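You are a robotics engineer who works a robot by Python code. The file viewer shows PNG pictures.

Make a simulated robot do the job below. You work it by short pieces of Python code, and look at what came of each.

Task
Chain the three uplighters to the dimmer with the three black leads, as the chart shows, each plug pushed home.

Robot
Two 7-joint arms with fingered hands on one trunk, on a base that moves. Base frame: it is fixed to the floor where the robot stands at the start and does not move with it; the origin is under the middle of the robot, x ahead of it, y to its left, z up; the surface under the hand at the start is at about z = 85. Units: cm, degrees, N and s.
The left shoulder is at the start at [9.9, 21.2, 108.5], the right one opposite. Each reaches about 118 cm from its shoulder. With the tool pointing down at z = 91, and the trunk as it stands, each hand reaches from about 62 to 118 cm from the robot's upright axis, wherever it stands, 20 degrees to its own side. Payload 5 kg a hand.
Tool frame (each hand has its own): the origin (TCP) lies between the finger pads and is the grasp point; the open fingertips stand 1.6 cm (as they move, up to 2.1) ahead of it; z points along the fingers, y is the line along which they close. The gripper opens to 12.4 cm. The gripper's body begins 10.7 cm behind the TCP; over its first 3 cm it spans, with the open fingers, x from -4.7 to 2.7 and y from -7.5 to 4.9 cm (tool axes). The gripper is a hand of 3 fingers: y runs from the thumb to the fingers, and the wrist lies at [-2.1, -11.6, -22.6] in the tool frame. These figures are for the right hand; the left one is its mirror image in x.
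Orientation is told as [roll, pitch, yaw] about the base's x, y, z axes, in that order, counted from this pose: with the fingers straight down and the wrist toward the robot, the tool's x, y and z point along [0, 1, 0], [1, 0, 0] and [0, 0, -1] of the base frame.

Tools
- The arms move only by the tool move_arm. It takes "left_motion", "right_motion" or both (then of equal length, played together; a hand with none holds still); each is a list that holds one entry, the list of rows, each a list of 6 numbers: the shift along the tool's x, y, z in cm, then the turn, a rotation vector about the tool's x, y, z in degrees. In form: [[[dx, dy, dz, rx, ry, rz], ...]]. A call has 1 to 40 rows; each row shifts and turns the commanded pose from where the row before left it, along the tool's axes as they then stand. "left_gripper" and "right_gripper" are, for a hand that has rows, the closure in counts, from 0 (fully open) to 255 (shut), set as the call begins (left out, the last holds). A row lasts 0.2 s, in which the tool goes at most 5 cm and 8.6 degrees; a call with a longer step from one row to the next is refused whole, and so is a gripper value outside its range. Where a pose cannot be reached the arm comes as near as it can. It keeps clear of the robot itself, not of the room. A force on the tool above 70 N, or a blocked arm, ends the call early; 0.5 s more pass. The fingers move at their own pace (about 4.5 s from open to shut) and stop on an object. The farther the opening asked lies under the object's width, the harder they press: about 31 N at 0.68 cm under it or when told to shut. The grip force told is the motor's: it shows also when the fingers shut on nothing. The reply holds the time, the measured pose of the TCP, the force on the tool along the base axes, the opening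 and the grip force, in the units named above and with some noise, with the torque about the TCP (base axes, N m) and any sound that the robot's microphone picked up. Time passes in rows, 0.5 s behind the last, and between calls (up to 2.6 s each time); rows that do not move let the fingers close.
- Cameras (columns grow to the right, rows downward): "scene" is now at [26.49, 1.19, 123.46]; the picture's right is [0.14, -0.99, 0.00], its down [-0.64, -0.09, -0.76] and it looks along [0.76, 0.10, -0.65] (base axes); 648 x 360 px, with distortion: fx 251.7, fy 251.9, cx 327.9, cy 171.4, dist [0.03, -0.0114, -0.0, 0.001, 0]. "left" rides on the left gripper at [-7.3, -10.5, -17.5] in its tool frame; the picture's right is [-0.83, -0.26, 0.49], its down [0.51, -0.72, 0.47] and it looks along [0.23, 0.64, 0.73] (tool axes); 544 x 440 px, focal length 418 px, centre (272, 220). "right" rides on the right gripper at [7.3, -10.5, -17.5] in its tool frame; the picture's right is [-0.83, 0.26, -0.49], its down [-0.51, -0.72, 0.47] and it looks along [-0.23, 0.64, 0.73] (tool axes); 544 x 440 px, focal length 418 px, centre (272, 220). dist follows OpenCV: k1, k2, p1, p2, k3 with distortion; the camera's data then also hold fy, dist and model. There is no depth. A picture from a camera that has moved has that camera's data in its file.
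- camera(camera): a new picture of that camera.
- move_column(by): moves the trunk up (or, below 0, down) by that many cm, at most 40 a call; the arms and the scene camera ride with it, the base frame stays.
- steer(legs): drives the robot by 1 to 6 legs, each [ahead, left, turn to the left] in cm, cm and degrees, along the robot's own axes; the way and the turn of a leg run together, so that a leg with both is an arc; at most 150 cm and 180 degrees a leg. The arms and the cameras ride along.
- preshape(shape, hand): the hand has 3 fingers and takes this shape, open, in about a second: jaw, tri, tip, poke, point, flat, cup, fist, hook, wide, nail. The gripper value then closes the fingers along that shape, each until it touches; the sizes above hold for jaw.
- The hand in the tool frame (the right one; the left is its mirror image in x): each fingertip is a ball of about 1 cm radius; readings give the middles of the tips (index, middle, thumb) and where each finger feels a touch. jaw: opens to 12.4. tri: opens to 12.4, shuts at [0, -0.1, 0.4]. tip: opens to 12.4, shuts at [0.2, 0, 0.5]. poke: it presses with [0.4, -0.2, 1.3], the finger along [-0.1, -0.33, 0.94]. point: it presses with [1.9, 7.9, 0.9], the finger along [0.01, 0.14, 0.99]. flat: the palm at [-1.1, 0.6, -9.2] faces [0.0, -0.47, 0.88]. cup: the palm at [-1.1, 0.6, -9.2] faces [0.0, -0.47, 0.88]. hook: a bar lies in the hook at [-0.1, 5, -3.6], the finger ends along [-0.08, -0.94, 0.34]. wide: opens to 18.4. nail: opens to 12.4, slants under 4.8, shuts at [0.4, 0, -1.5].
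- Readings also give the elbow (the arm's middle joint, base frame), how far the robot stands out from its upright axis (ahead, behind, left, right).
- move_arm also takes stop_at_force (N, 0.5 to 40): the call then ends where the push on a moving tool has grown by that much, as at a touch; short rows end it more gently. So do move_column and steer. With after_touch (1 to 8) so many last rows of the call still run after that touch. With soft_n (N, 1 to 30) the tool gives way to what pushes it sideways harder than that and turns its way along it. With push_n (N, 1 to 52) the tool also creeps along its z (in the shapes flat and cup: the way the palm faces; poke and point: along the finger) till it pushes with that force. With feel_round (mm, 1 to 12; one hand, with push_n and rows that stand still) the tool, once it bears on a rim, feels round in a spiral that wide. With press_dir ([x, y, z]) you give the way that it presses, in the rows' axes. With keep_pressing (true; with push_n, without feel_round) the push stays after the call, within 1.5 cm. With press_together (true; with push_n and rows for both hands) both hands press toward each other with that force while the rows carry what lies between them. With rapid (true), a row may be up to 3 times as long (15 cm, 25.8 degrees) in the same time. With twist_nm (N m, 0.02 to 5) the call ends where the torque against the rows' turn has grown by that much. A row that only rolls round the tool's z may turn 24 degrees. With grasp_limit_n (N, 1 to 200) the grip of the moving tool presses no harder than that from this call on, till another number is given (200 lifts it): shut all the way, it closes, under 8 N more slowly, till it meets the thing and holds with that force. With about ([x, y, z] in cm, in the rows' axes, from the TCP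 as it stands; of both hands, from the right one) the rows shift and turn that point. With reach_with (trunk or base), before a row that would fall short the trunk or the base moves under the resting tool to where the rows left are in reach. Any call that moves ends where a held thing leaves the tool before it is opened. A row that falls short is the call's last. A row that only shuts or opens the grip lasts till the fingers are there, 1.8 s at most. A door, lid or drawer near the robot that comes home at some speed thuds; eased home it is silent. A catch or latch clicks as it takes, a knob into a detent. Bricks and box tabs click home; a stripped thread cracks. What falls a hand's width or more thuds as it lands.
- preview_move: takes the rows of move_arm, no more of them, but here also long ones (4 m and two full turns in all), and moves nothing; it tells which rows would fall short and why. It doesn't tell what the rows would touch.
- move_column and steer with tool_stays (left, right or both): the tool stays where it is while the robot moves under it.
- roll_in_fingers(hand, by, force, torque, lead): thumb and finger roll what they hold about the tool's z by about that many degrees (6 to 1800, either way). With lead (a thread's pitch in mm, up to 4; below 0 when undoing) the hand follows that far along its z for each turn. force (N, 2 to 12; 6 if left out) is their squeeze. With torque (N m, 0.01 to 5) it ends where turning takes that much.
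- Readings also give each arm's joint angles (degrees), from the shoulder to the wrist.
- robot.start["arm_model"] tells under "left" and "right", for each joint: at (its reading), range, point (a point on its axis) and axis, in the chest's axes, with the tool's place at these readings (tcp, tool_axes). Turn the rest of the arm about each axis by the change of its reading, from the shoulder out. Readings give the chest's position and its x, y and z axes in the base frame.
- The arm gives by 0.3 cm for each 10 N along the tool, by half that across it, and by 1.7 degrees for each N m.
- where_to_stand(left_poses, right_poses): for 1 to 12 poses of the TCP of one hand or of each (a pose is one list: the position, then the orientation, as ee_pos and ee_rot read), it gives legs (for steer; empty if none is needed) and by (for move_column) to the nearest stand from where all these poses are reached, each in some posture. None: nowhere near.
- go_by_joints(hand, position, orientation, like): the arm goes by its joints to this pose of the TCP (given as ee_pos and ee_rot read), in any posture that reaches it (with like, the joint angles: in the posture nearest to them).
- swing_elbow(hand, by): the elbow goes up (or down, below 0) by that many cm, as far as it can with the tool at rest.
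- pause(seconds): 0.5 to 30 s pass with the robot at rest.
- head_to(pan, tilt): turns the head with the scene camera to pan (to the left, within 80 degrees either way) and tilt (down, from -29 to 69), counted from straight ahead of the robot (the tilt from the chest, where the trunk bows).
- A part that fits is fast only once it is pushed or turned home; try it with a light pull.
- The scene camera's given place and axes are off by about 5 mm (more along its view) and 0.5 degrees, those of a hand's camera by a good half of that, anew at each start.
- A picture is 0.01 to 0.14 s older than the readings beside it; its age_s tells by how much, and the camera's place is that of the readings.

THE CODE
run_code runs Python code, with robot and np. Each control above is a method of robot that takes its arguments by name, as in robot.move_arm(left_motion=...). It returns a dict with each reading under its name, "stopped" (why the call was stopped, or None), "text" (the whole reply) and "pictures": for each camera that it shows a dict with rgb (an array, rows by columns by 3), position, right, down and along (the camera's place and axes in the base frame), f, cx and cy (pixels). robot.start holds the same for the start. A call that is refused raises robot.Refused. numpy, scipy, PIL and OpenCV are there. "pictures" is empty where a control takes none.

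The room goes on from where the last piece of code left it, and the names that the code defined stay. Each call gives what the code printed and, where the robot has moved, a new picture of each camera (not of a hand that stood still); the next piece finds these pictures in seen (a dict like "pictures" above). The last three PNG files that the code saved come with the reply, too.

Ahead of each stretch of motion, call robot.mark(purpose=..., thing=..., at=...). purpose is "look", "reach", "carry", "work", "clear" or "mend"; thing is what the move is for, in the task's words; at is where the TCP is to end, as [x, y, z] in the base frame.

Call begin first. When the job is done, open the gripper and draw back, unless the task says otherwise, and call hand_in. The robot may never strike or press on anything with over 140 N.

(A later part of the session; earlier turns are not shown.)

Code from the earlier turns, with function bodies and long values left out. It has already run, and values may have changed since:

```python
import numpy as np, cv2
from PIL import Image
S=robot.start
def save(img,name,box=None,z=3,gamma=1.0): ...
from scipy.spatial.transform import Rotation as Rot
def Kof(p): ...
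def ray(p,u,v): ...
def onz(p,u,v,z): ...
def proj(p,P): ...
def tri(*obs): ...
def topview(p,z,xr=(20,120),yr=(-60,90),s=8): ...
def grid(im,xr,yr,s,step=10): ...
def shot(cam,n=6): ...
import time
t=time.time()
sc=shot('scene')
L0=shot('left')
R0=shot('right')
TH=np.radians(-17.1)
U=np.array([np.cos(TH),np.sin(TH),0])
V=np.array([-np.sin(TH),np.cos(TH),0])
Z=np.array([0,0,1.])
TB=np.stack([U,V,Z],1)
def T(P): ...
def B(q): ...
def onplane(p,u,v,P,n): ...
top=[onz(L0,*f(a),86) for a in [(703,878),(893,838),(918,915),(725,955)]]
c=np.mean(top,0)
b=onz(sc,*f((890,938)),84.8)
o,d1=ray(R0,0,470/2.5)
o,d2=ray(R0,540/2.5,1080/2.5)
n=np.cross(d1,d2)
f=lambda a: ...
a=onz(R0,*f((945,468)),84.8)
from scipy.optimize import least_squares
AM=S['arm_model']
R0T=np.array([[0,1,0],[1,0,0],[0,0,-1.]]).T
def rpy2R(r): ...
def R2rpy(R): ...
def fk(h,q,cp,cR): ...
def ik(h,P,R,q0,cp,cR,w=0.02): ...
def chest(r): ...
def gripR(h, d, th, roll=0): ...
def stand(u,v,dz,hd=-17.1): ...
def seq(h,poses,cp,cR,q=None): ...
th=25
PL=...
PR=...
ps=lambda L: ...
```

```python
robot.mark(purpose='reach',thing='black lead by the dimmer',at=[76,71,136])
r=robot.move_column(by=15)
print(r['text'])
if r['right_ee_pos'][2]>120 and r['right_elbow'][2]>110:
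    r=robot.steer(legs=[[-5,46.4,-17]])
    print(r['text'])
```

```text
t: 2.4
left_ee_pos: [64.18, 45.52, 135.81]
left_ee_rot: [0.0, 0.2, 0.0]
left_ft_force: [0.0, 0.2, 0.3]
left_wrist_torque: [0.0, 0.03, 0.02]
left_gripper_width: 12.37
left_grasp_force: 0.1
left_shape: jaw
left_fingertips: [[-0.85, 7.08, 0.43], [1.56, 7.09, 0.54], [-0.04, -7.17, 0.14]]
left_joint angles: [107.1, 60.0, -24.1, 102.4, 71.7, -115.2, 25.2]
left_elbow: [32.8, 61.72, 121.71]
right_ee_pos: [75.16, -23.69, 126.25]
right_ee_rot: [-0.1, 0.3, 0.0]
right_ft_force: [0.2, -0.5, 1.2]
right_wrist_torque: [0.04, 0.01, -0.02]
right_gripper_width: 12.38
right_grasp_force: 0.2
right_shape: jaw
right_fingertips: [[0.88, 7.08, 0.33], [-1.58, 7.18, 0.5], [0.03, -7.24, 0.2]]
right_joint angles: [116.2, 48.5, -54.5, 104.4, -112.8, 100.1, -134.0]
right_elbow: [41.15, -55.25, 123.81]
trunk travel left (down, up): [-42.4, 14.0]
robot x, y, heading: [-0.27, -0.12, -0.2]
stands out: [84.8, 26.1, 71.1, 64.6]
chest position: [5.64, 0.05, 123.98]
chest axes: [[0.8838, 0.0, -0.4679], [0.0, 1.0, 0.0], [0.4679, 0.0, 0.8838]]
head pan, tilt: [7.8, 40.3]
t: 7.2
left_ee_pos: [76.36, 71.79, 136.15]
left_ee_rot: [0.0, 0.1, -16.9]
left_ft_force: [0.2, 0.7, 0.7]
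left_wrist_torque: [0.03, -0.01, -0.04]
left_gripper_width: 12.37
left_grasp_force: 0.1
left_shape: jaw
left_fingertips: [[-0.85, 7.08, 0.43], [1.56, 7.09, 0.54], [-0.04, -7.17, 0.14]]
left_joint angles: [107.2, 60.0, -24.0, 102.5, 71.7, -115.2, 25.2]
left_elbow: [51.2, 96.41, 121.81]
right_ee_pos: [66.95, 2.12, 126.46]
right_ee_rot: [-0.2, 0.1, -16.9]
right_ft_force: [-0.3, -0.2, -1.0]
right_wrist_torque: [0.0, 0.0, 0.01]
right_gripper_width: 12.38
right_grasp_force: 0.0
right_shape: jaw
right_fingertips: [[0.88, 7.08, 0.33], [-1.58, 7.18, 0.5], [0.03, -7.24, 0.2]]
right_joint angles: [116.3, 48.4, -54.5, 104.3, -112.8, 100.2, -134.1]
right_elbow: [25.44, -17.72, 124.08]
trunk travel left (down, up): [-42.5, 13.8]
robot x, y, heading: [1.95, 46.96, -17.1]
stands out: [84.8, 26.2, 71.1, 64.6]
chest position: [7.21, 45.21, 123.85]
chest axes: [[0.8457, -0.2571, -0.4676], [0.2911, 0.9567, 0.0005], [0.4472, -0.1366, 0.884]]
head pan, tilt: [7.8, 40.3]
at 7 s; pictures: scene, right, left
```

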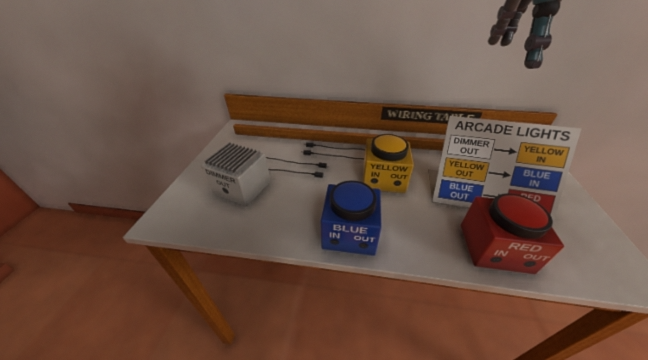

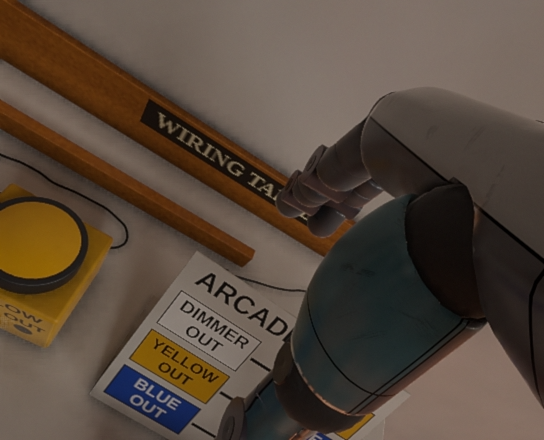

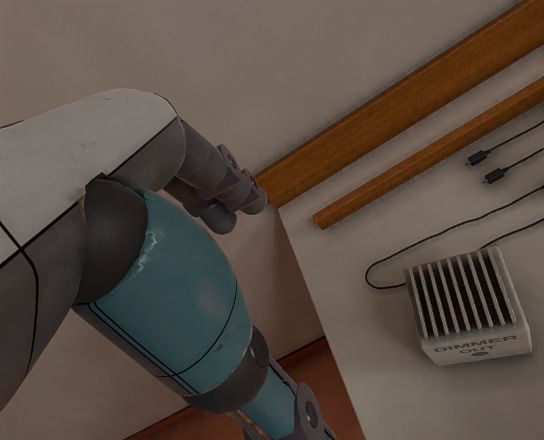

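```python
last=r
sc1=shot('scene');L1=shot('left');R1=shot('right')
print({k:v for k,v in sc1.items() if k!='rgb'})
save(sc1['rgb'],'a.png',box=(180,90,600,300),z=4.5,gamma=.6)
save(L1['rgb'],'b.png',box=(264,100,544,400),z=4,gamma=.6)
save(R1['rgb'],'c.png',box=(0,140,300,440),z=4,gamma=.6)
```

```text
{'position': array([ 23.76,  41.33, 139.05]), 'right': array([-0.16, -0.99, -0.  ]), 'down': array([-0.64,  0.1 , -0.76]), 'along': array([ 0.75, -0.12, -0.65]), 'f': 251.7, 'cx': 327.9, 'cy': 171.4, 'fy': 251.9, 'dist': array([ 0.03, -0.01, -0.  ,  0.  ,  0.  ]), 'model': 'radial', 'age_s': 0.069}
at 7 s; pictures: a.png, b.png, c.png
```

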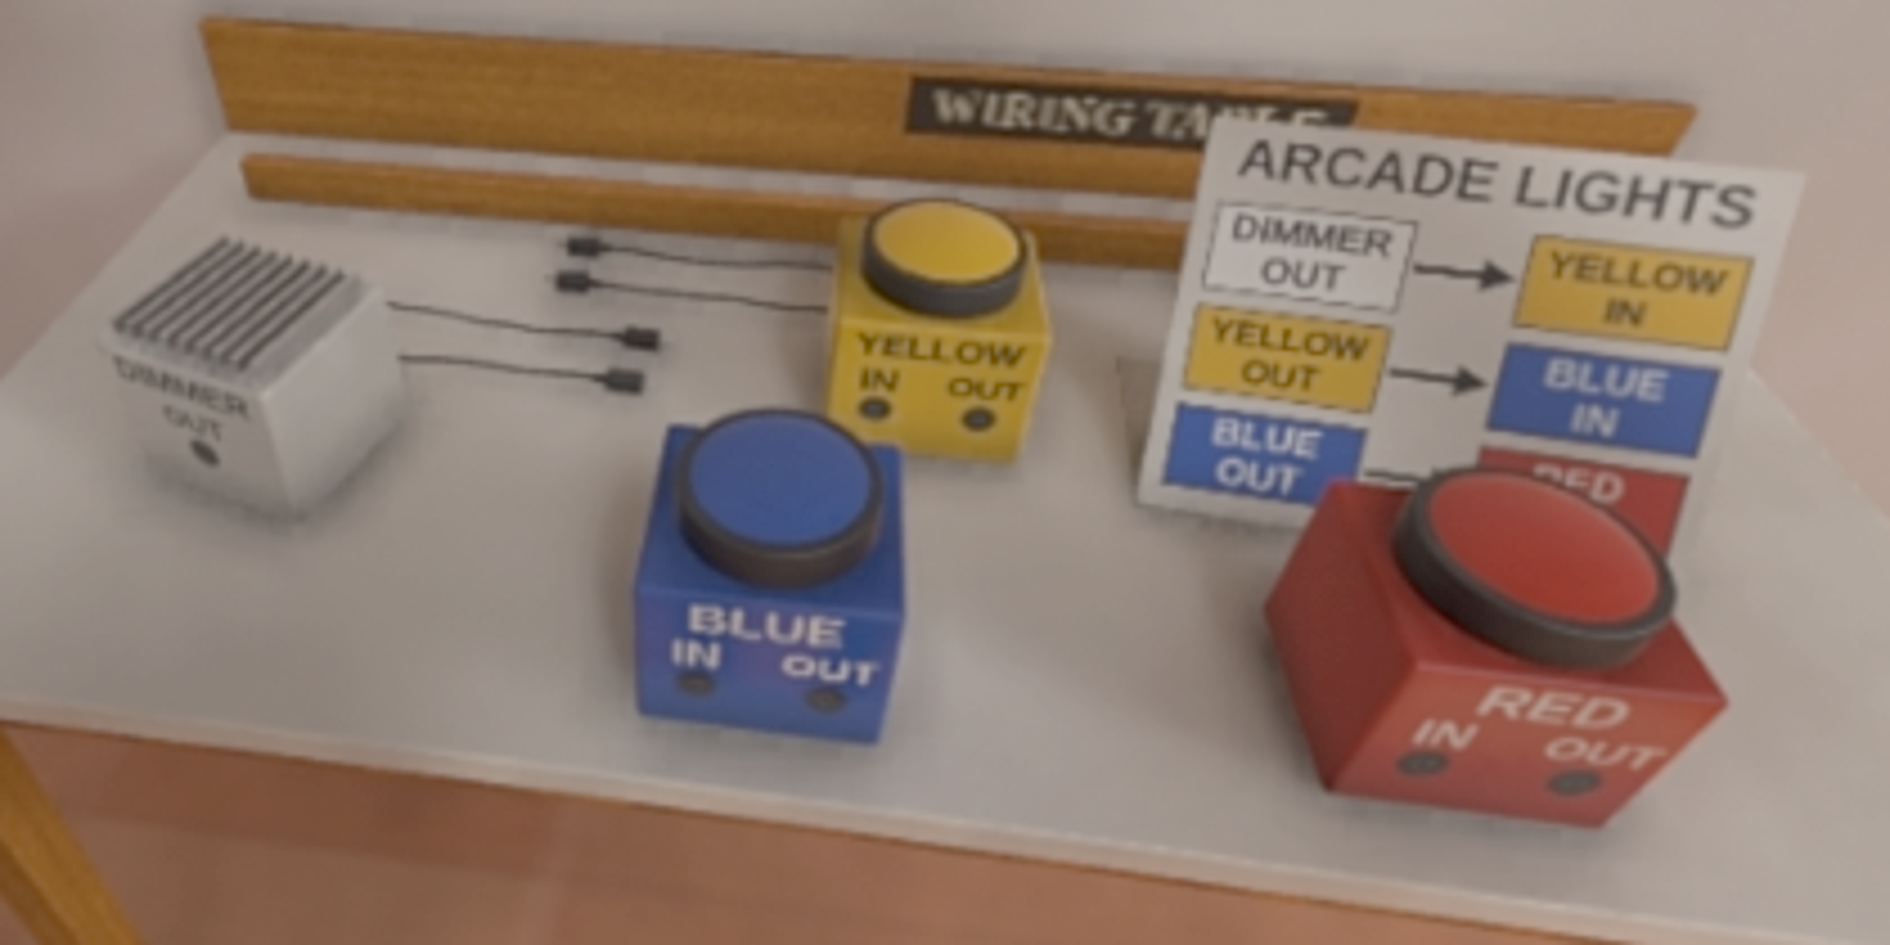

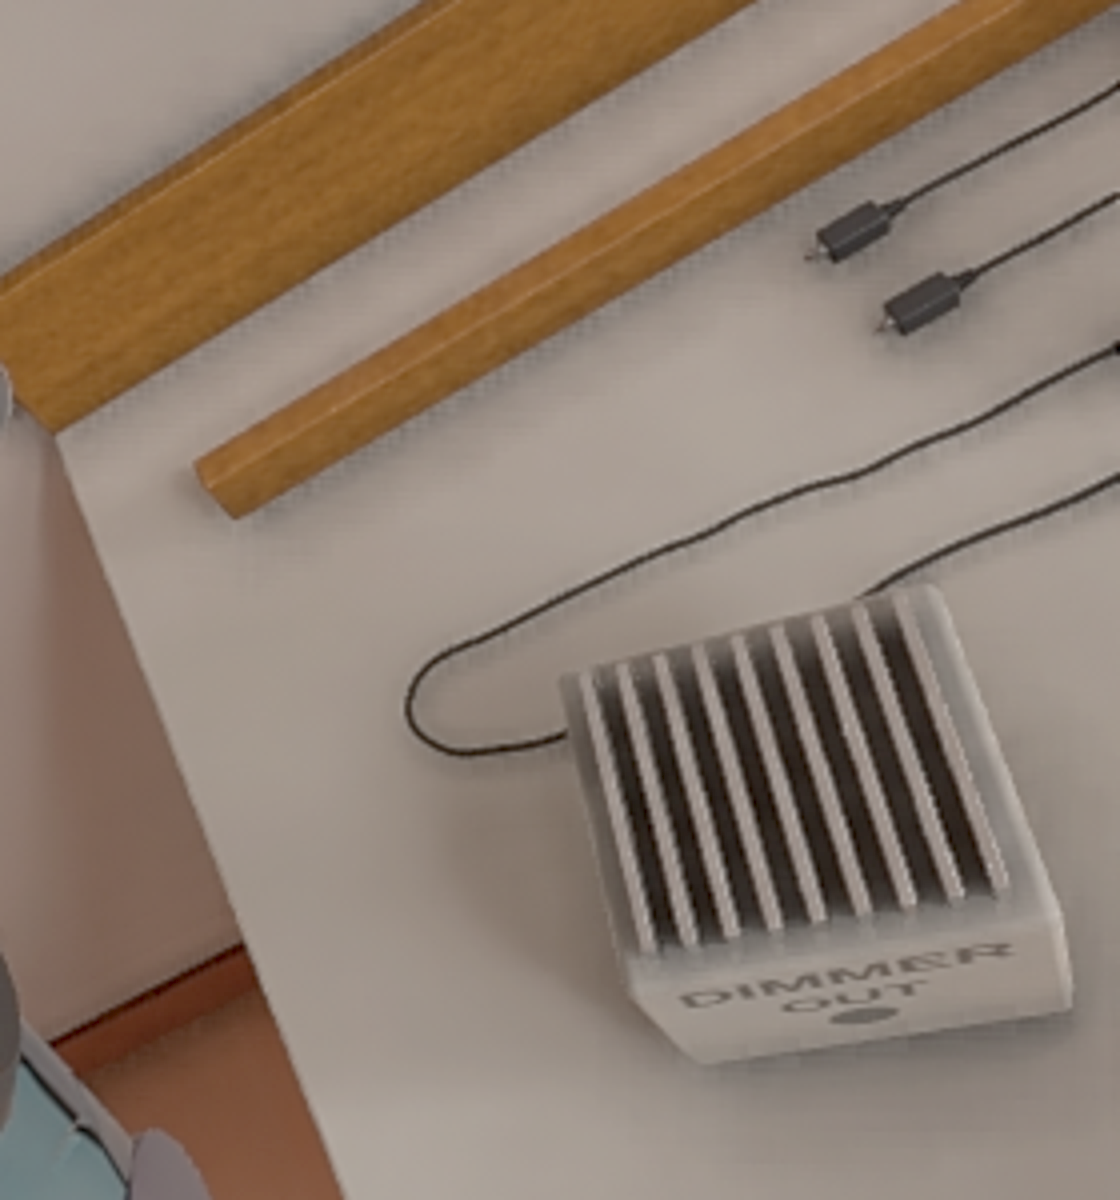

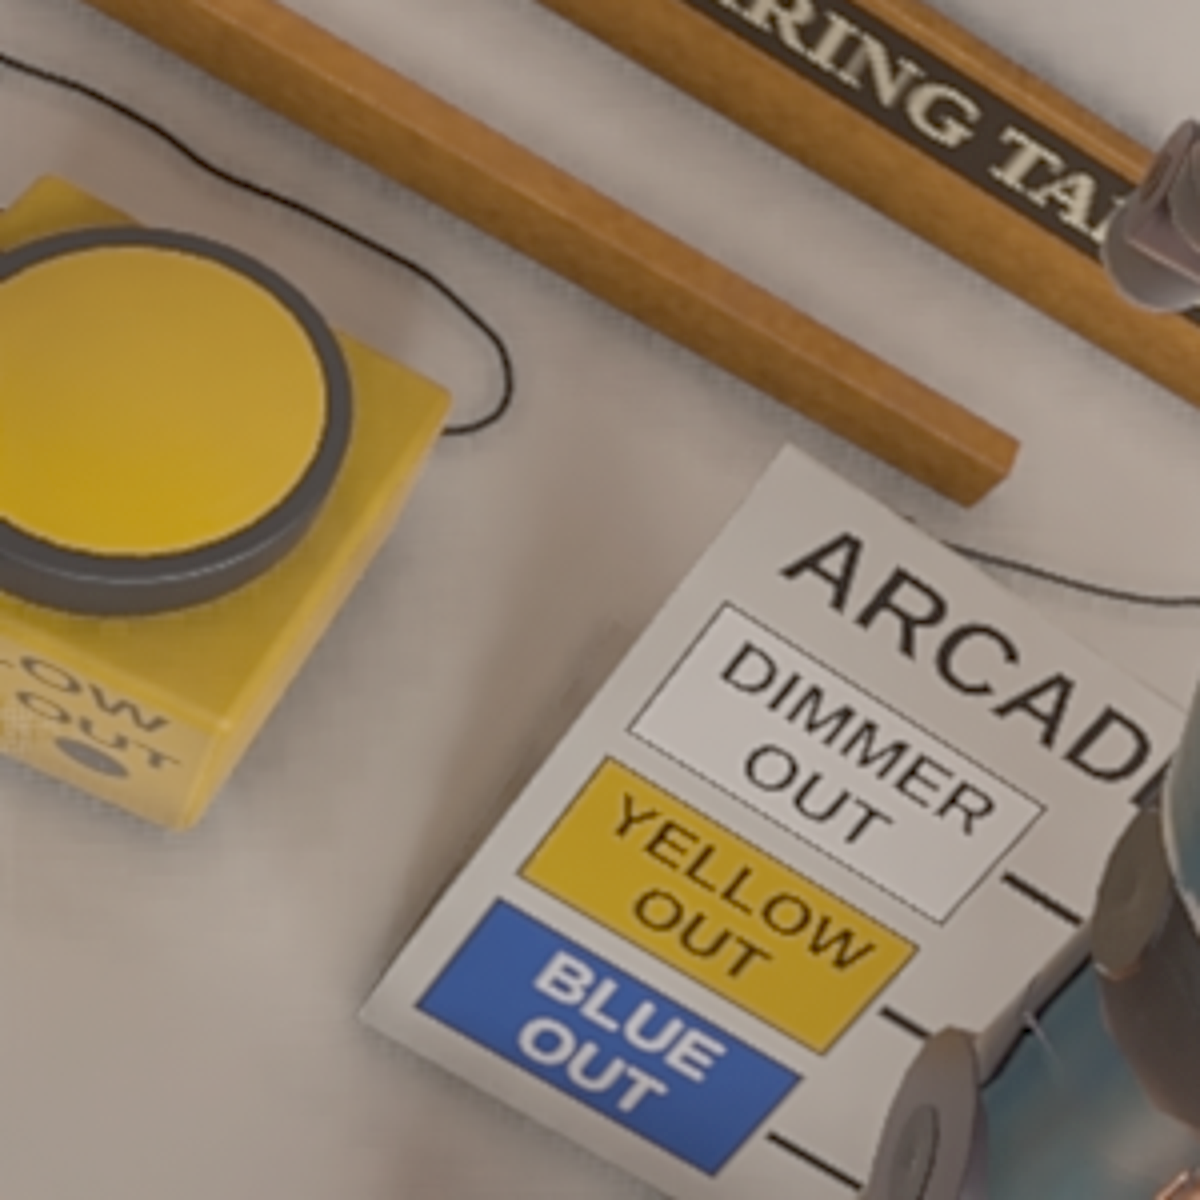

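```python
def blob(p,u,v,r=6,it=3):
    im=cv2.resize(p['rgb'].astype(np.float32),None,fx=6,fy=6,interpolation=cv2.INTER_CUBIC)
    for _ in range(it):
        x0,y0=int((u-r)*6),int((v-r)*6);c=im[y0:y0+12*r,x0:x0+12*r].max(2)
        m=6*r;lo=np.percentile(c[m-9:m+9,m-9:m+9],40);hi=np.median(np.r_[c[-1],c[:,0],c[:,-1]])
        mask=(c<(lo+hi)/2).astype(np.uint8)
        from scipy.ndimage import binary_fill_holes
        mask=binary_fill_holes(mask).astype(np.uint8)
        n,lab,st,ce=cv2.connectedComponentsWithStats(mask);k=lab[m,m]
        u,v=(x0+ce[k][0]+.5)/6,(y0+ce[k][1]+.5)/6
    return round(float(u),2),round(float(v),2)
PIC=dict(sc=('scene',sc),L0=('left',L0),R0=('right',R0),sc1=('scene',sc1),L1=('left',L1),R1=('right',R1))
s0=lambda x,y:(x/3,y/3);s1=lambda x,y:(180+x/4.5,90+y/4.5);l0=lambda x,y:(x/2.5,y/2.5);l1=lambda x,y:(264+x/4,100+y/4);r1=lambda x,y:(x/4,140+y/4)
OBS={}
def ob(n,pic,uv,s=.5): OBS.setdefault(n,{})[pic]=(uv[0],uv[1],s)
for n,a,b in [('Yin',(848,427),(875,409)),('Yout',(919,447),(978,419)),('Bin',(537,568),(696,684)),('Bout',(613,600),(825,699)),('Rin',(1045,765),(1423,764)),('Rout',(1176,819),(1574,783))]:
    ob(n,'sc',blob(sc,*s0(*a),r=9 if n[0]=='R' else 7),.3);ob(n,'sc1',blob(sc1,*s1(*b),r=7),.3)
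ob('Yout','R1',blob(R1,*r1(92,758),r=11),.3)
ob('Dout','sc1',blob(sc1,*s1(205,453)),.3);ob('Dout','L1',blob(L1,*l1(863,1015),r=11),.3)
for n,a,b,c,d in [('p1',(773,310),(897,374),(583,246),(853,230)),('p2',(744,329),(908,431),(572,281),(922,303)),('p3',(757,369),(1030,480),(641,338),None),('p4',(720,391),(1040,553),(625,381),None)]:
    ob(n,'sc',s0(*a));ob(n,'sc1',s1(*c))
    if d: ob(n,'L1',l1(*d))
for n,a in dict(p1=(243,197),p2=(286,427),p3=(774,620),p4=(811,915)).items(): ob(n,'L0',(335+a[0]/10,130+a[1]/10))
# chart label corners
for n,a,b,c in [('cTL',(1119,203),(1213,118),(787,443)),('d1',(1115,281),(1218,203),(726,603)),('d2',(1274,313),(1417,222),(1045,809)),('d3',(1252,395),(1398,310),(942,926)),('d4',(1093,356),(1201,288),(627,733)),('y1',(1089,372),(1196,306),(608,757)),('y2',(1243,411),(1391,326),(918,947)),('y3',(1217,489),(1373,413),(821,1056)),('y4',(1069,444),(1181,388),(520,876)),('b1',(1063,457),(1177,403),(499,898))]:
    ob(n,'sc',s0(*a),.8);ob(n,'sc1',s1(*b),.8);ob(n,'R1',r1(*c),.6)
ob('railR','R0',(134.5,226.8));ob('railR','R1',r1(971,508));ob('railL','L1',l1(236,521));ob('railL','sc1',s1(248,197),.8);ob('railL','sc',s0(596,256),.8)
ob('dFR','L0',l0(768,886),.8);ob('dFR','L1',l1(1073,1007),.8);ob('dFR','sc',s0(442,432),.8)
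CAMS=['scene','left','right'];CAL={c:np.zeros(6) for c in CAMS}
def fix(p,cam,e=None):
    e=CAL[cam] if e is None else e
    Rc=np.stack([p['right'],p['down'],p['along']],1);q=dict(p)
    q['position']=np.array(p['position'])+Rc@e[:3];Rn=Rc@Rot.from_rotvec(np.radians(e[3:])).as_matrix()
    q['right'],q['down'],q['along']=Rn.T;return q
def C(n): return fix(PIC[n][1],PIC[n][0])
KNOWN={}
def BA(verbose=True):
    names=[n for n in OBS if len(OBS[n])>1 and n not in KNOWN]
    x0=np.r_[np.concatenate([CAL[c] for c in CAMS]),np.concatenate([tri(*[(C(k),o[0],o[1]) for k,o in OBS[n].items()])[0] for n in names])]
    sig=np.r_[[.4,.4,.8,.5,.5,.5],[.25]*3,[.3]*3,[.25]*3,[.3]*3]
    def f(x):
        pts=dict(zip(names,x[18:].reshape(-1,3)));pts.update(KNOWN);out=[x[:18]/sig]
        for k,(cam,p) in PIC.items():
            ns=[n for n in pts if k in OBS.get(n,{})]
            if not ns: continue
            i=CAMS.index(cam);q=fix(p,cam,x[6*i:6*i+6]);o=np.array([OBS[n][k] for n in ns])
            out.append(((proj(q,np.array([pts[n] for n in ns]))-o[:,:2])/o[:,2:]).ravel())
        return np.concatenate(out)
    s=least_squares(f,x0,loss='soft_l1')
    for i,c in enumerate(CAMS): CAL[c]=s.x[6*i:6*i+6]
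    sd=np.sqrt(np.diag(np.linalg.inv(s.jac.T@s.jac)))[18:].reshape(-1,3)
    PT=dict(zip(names,s.x[18:].reshape(-1,3)))
    print(CAL,'rms',np.sqrt(np.mean(s.fun**2)))
    if verbose:
        for n,e in zip(names,sd): print(n,T(PT[n]),e,{k:(proj(C(k),PT[n])-o[:2]).round(1).tolist() for k,o in OBS[n].items()})
    return PT
PT=BA()
```

```text
{'scene': array([-0.16, -0.05,  0.29,  0.36, -0.22, -0.18]), 'left': array([-0.05,  0.07, -0.12,  0.15,  0.08, -0.14]), 'right': array([ 0.09, -0.05,  0.24, -0.18,  0.33, -0.07])} rms 0.3426157634736672
Yin [67.12 41.08 89.31] [0.27 0.24 0.31] {'sc': [0.0, -0.0], 'sc1': [-0.0, 0.0]}
Yout [67.07 34.52 89.33] [0.26 0.24 0.32] {'sc': [-0.2, 0.0], 'sc1': [-0.1, -0.1], 'R1': [0.1, 0.0]}
Bin [44.77 50.08 89.34] [0.27 0.26 0.27] {'sc': [0.0, -0.0], 'sc1': [-0.0, 0.0]}
Bout [44.76 43.47 89.34] [0.27 0.26 0.28] {'sc': [-0.0, 0.0], 'sc1': [0.0, -0.0]}
Rin [45.49 15.33 89.26] [0.28 0.27 0.37] {'sc': [-0.0, 0.0], 'sc1': [0.0, -0.0]}
Rout [45.53  8.75 89.24] [0.28 0.28 0.41] {'sc': [-0.0, 0.0], 'sc1': [0.0, -0.1]}
Dout [57.27 82.61 89.04] [0.29 0.27 0.35] {'sc1': [-0.0, 0.0], 'L1': [0.0, -0.0]}
p1 [87.81 64.86 86.03] [0.26 0.26 0.39] {'sc': [0.2, 0.2], 'sc1': [-0.1, 0.0], 'L1': [0.2, 0.0], 'L0': [-0.3, -0.1]}
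p2 [82.79 64.78 86.01] [0.26 0.26 0.38] {'sc': [0.5, 0.0], 'sc1': [-0.2, 0.0], 'L1': [0.2, -0.1], 'L0': [-0.3, 0.1]}
p3 [76.4  58.15 86.03] [0.3  0.24 0.39] {'sc': [0.3, -0.2], 'sc1': [-0.2, -0.1], 'L0': [0.0, 0.2]}
p4 [71.39 58.57 86.06] [0.28 0.24 0.37] {'sc': [0.3, -0.1], 'sc1': [-0.4, -0.3], 'L0': [0.1, 0.2]}
cTL [ 76.67  23.26 106.57] [0.27 0.22 0.34] {'sc': [0.4, 0.0], 'sc1': [-0.0, -0.3], 'R1': [-0.1, 0.0]}
d1 [ 73.97  22.22 102.37] [0.26 0.22 0.35] {'sc': [0.2, 0.1], 'sc1': [0.2, -0.1], 'R1': [-0.1, -0.0]}
d2 [ 72.92  11.63 102.59] [0.26 0.25 0.36] {'sc': [0.4, -0.1], 'sc1': [0.1, -0.0], 'R1': [-0.1, -0.0]}
d3 [70.4  11.71 98.04] [0.26 0.26 0.38] {'sc': [-0.9, 0.1], 'sc1': [0.0, 0.1], 'R1': [0.2, 0.0]}
d4 [71.29 22.44 97.97] [0.26 0.23 0.37] {'sc': [0.1, 0.1], 'sc1': [0.3, -0.1], 'R1': [-0.1, -0.0]}
y1 [70.84 22.48 96.93] [0.26 0.23 0.37] {'sc': [0.1, 0.1], 'sc1': [0.5, -0.1], 'R1': [-0.1, -0.1]}
y2 [69.87 11.89 97.14] [0.26 0.25 0.38] {'sc': [-0.4, -0.1], 'sc1': [0.1, 0.3], 'R1': [0.1, -0.0]}
y3 [67.27 12.06 92.58] [0.26 0.25 0.39] {'sc': [-0.2, -0.1], 'sc1': [-0.3, 0.1], 'R1': [0.2, 0.0]}
y4 [68.25 22.62 92.45] [0.26 0.24 0.38] {'sc': [0.3, 0.0], 'sc1': [0.4, 0.0], 'R1': [-0.2, -0.1]}
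b1 [67.68 22.77 91.65] [0.26 0.24 0.38] {'sc': [0.4, -0.1], 'sc1': [0.3, 0.1], 'R1': [-0.2, -0.1]}
railR [91.38 11.97 85.83] [0.27 0.23 0.52] {'R0': [0.1, -0.2], 'R1': [-0.1, 0.4]}
railL [91.37 95.89 85.66] [0.39 0.33 0.55] {'L1': [-0.0, -0.2], 'sc1': [-0.2, 0.4], 'sc': [-0.4, 0.3]}
dFR [55.69 76.47 85.61] [0.28 0.3  0.35] {'L0': [0.0, 0.1], 'L1': [-0.1, -0.4], 'sc': [-0.3, 0.3]}
at 7 s; pictures: none, as the robot has not moved
```

```python
from scipy.spatial.transform import Slerp
from scipy.ndimage import gaussian_filter1d
def pose(h,r=None):
    r=r or last
    return np.array(r[h+'_ee_pos'],float),rpy2R(r[h+'_ee_rot'])
def path(start,wps,vs=4.0,va=7.0,n=None,smooth=1.2,ease=True):
    # flowing path through waypoints -> list of poses, one a row
    Ps=np.array([start[0]]+[w[0] for w in wps]);Rs=Rot.from_matrix(np.array([start[1]]+[w[1] for w in wps]))
    d=[max(np.linalg.norm(Ps[i+1]-Ps[i])/(wps[i][2] if len(wps[i])>2 else vs),np.degrees((Rs[i+1]*Rs[i].inv()).magnitude())/va,1e-3) for i in range(len(wps))]
    s=np.r_[0,np.cumsum(d)];pad=2*smooth if ease else 0
    ss=np.arange(-pad,s[-1]+pad+.05,.05);sc_=np.clip(ss,0,s[-1])
    P=np.stack([np.interp(sc_,s,Ps[:,k]) for k in range(3)],1);Q=Slerp(s,Rs)(sc_).as_quat()
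    for i in range(1,len(Q)):
        if Q[i]@Q[i-1]<0:Q[i]*=-1
    if ease: P=gaussian_filter1d(P,smooth/.05,axis=0,mode='nearest',truncate=2);Q=gaussian_filter1d(Q,smooth/.05,axis=0,mode='nearest',truncate=2)
    N=n or int(np.ceil(s[-1]+pad));tt=np.linspace(-pad/2,s[-1]+pad/2,N+1)[1:]
    out=[(np.array([np.interp(t,ss,P[:,k]) for k in range(3)]),Rot.from_quat([np.interp(t,ss,Q[:,k]) for k in range(4)]).as_matrix()) for t in tt]
    out[-1]=(Ps[-1],Rs[-1].as_matrix());return out
def torows(start,poses):
    p,R=start;rows=[]
    for P,Q in poses:
        rows.append([round(float(x),4) for x in np.r_[R.T@(P-p),np.degrees(Rot.from_matrix(R.T@Q).as_rotvec())]]);p,R=P,Q
    return rows
def show(h,r=None):
    r=r or last
    print('t',r['t'],'stop',r['stopped'],'| T',T(r[h+'_ee_pos']),'rot',r[h+'_ee_rot'],'F',T(r[h+'_ft_force']),'w',r[h+'_gripper_width'],'g',r[h+'_grasp_force'],'\n tips',r[h+'_fingertips'],'q',r[h+'_joint angles'],'elbow',T(r[h+'_elbow']))
    for l in r['text'].split('\n'):
        if l.split(':')[0] not in S: print('  >',l)
def rows_to(h,wps,start=None,**k):
    st=start or pose(h);return torows(st,path(st,wps,**k))
def run(h,rows,grip=None,**k):
    global last
    if grip is not None:k[h+'_gripper']=grip
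    last=robot.move_arm(**{h+'_motion':[rows]},**k);show(h);return last
def prev(h,rows):
    r=robot.preview_move(**{h+'_motion':[rows]});print(len(rows),'rows:',r['text']);return r
def mark(p,t,P): robot.mark(purpose=p,thing=t,at=[round(float(x),1) for x in P])
print(robot.camera(camera='left').keys())
d4=np.array([np.cos(np.radians(-110.5)),np.sin(np.radians(-110.5)),0])
Rg=gripR('left',d4,25)
rows=rows_to('left',[(PT['p4']+[0,0,14],Rg)])
x=prev('left',rows);print(x.keys())
dD=B([np.cos(np.radians(-10)),np.sin(np.radians(-10)),0])
prev('left',torows(pose('left'),[(PT['p4']+[0,0,14],Rg),(PT['p4'],Rg),(PT['p4']+[0,0,8],Rg),(B([50,68,93]),gripR('left',U-V,25)),(PT['Dout']-dD*2,gripR('left',dD,25)),(PT['p3']+[0,0,14],Rg),(PT['p3'],Rg),(PT['Yin']-U*2,gripR('left',U,25))]))
```

```text
dict_keys(['stopped', 'text', 'taken', 'pictures'])
16 rows: every row is in reach
left fingertips at the last pose, as now bent (base frame): [[91.7, 31.6, 100.1], [92.5, 33.6, 98.9], [78.7, 37.4, 99.8]]
dict_keys(['stopped', 'text', 'every row is in reach', 'left fingertips at the last pose, as now bent (base frame)', 'pictures'])
8 rows: every row is in reach
left fingertips at the last pose, as now bent (base frame): [[77.3, 26.6, 89.3], [75.2, 27.3, 88.1], [72.2, 13.2, 89.1]]
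at 7 s; pictures: scene
```

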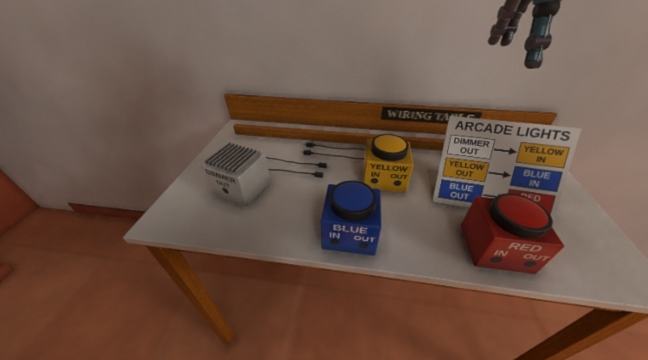

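```python
mark('reach','first black lead, plug for the dimmer',PT['p4'])
last=robot.preshape(shape='nail',hand='left');show('left')
rows=rows_to('left',[(PT['p4']+[0,0,20],Rg),(PT['p4']+[0,0,9],Rg,3)])
run('left',rows,grip=205)
sc2=shot('scene');L2=shot('left')
save(sc2['rgb'],'a.png',box=(220,40,400,200),z=7,gamma=.6)
save(L2['rgb'],'b.png',z=2.5,gamma=.6)
```

```text
t 8.1 stop None | T [ 51.9   91.15 136.12] rot [0.0, 0.1, -16.9] F [-0.54 -0.27  0.3 ] w 11.61 g 0.0 
 tips [[-0.09, 7.12, 0.32], [1.25, -0.37, -5.08], [-0.04, -7.17, 0.14]] q [107.2, 60.0, -24.0, 102.5, 71.7, -115.2, 25.2] elbow [ 20.59 107.2  121.81]
t 12.4 stop None | T [71.26 58.74 94.89] rot [-24.8, 0.0, -20.5] F [ 0.65 -0.43  0.  ] w 2.38 g 0.0 
 tips [[-0.47, 2.19, -1.37], [1.26, -0.48, -5.79], [-0.32, -2.34, -1.6]] q [79.5, 41.0, -45.1, 98.1, 56.8, -66.0, 46.3] elbow [ 26.56  96.14 101.81]
  > left joints allow a turn about the tool's z of: [190.0, -140.0]
at 12 s; pictures: scene, left, a.png, b.png
```

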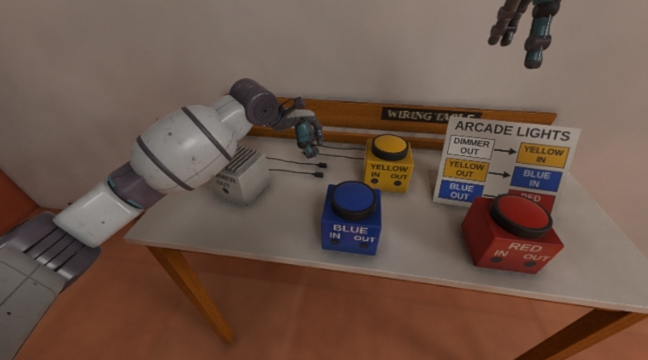

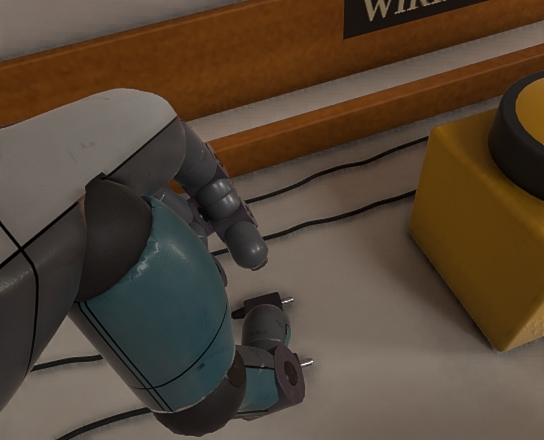

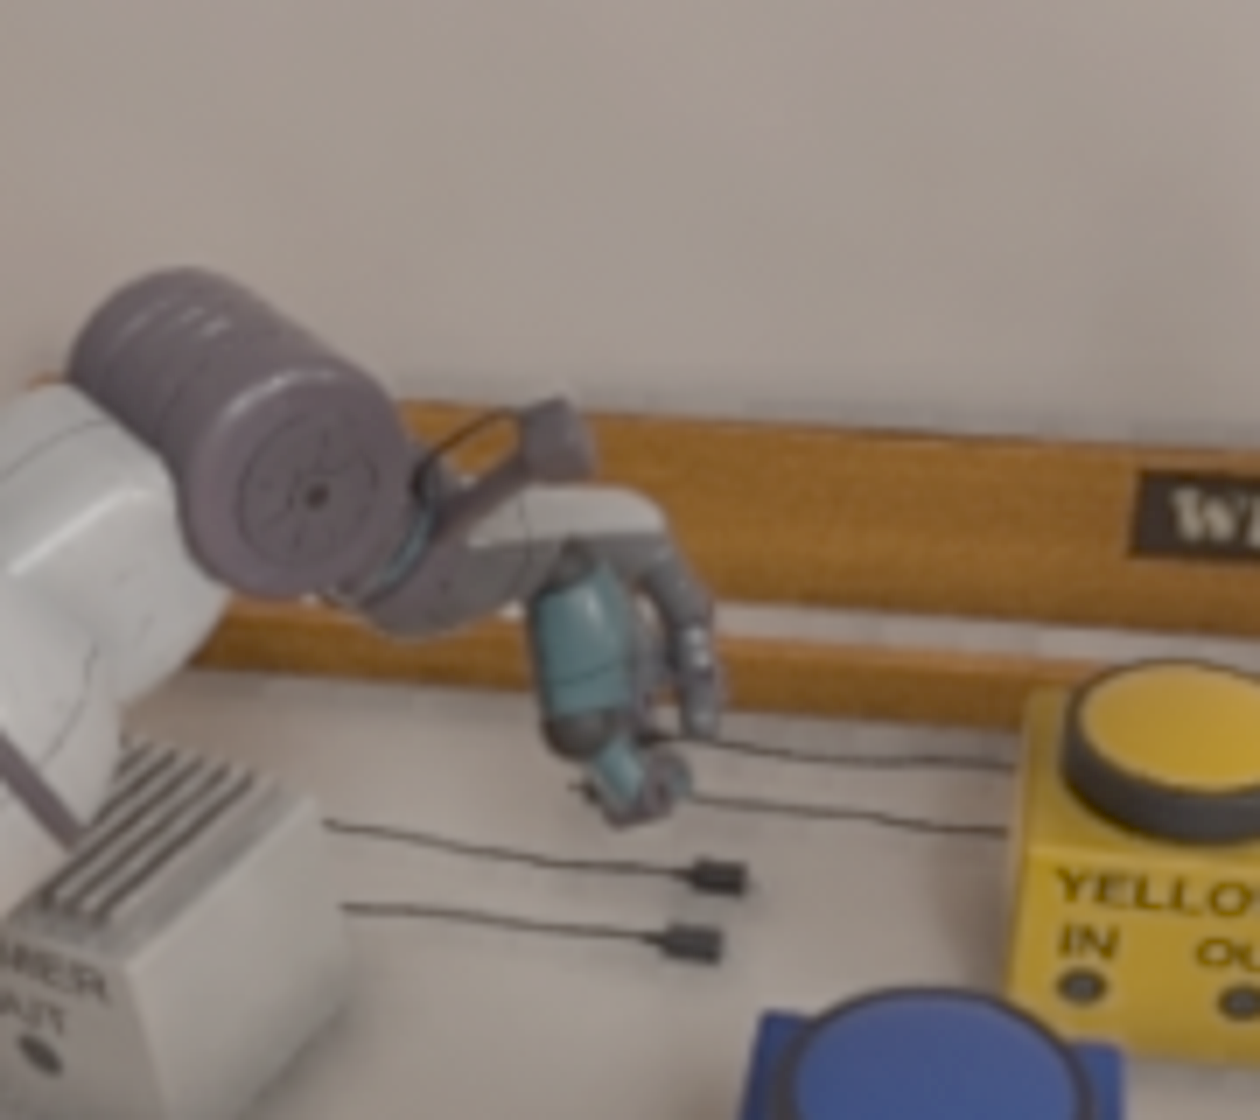

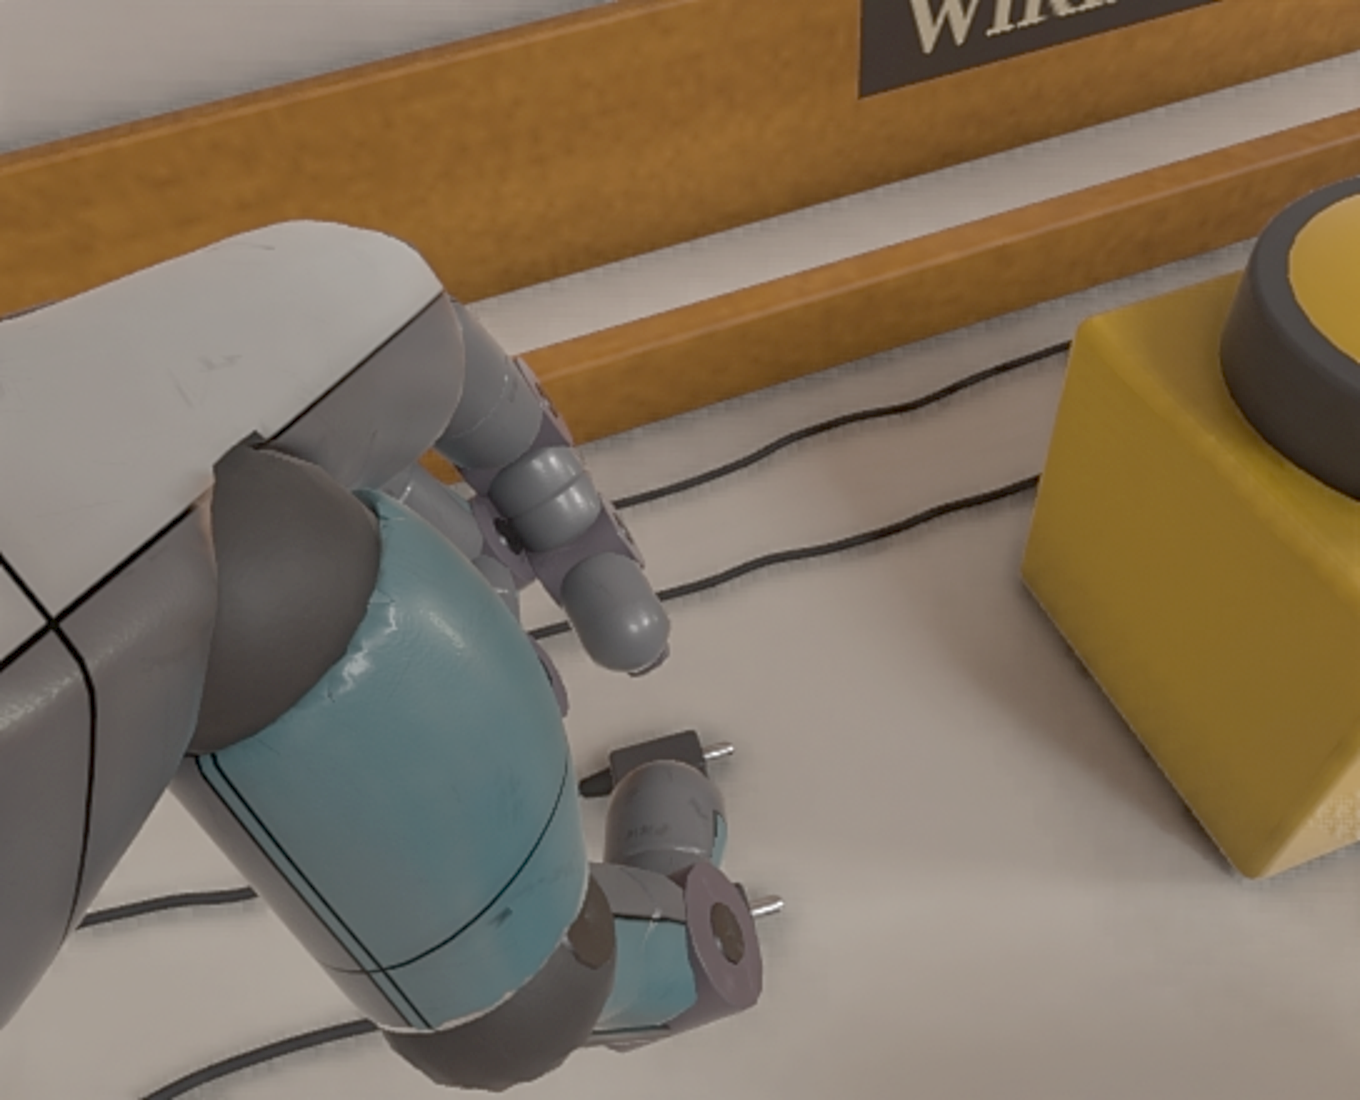

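```python
PIC['sc2']=('scene',sc2);PIC['L2']=('left',L2)
def over(p,name,box,z,pts=(),circ=(),lines=(),gamma=.6):
    im=np.array(Image.fromarray(p['rgb']).crop(box).resize((int((box[2]-box[0])*z),int((box[3]-box[1])*z)),Image.BICUBIC))
    im=(255*(im/255.)**gamma).astype(np.uint8).copy()
    px=lambda P:tuple(int(round(a)) for a in (proj(p,P)-box[:2])*z)
    for P in pts: cv2.drawMarker(im,px(P),(0,255,0),cv2.MARKER_CROSS,12,1)
    for P,r in circ:
        d=P-p['position'];D=np.linalg.norm(d);d/=D;a=np.cross(d,Z);a/=np.linalg.norm(a);b=np.cross(d,a)
        cv2.polylines(im,[np.array([px(P+r*(a*np.cos(t)+b*np.sin(t))) for t in np.linspace(0,6.283,50)])],True,(255,255,0),1)
    for a,b in lines: cv2.line(im,px(a),px(b),(0,255,255),1)
    Image.fromarray(im).save(name)
P,R=pose('left');tips=P+np.array(last['left_fingertips'])@R.T
print('tips',T(tips))
pts=fk('left',last['left_joint angles'],*chest(last))[2];print(T(pts))
over(C('L2'),'b.png',(200,220,340,440),6,pts=[PT['p3'],PT['p4']],circ=[(t,1) for t in tips])
over(C('sc2'),'a.png',(285,120,335,185),20,pts=[PT['p3'],PT['p4']],circ=[(t,1) for t in tips])
over(C('sc2'),'c.png',(0,40,360,340),4,circ=[(pts[3]+(pts[5]-pts[3])*s,5) for s in (0,.25,.5,.75,1)]+[(pts[6],4)])
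k,e=tri((C('L2'),728/2.5,932/2.5),(C('sc2'),220+657/7,40+785/7));print(T(k),e,R.T@(k-P))
```

```text
tips [[73.45 58.76 96.33]
 [70.99 62.33 99.62]
 [68.95 59.26 96.48]]
[[ -4.55  58.12 123.09]
 [ -4.57  66.5  123.09]
 [  3.89  75.95 116.37]
 [ 26.53  96.08 101.64]
 [ 39.11  89.39 104.75]
 [ 60.51  70.79 114.61]
 [ 63.71  68.75 110.64]]
[66.42 58.91 98.32] [0.15, 0.15] [-1.55 -4.84 -3.07]
at 12 s; pictures: b.png, a.png, c.png
```

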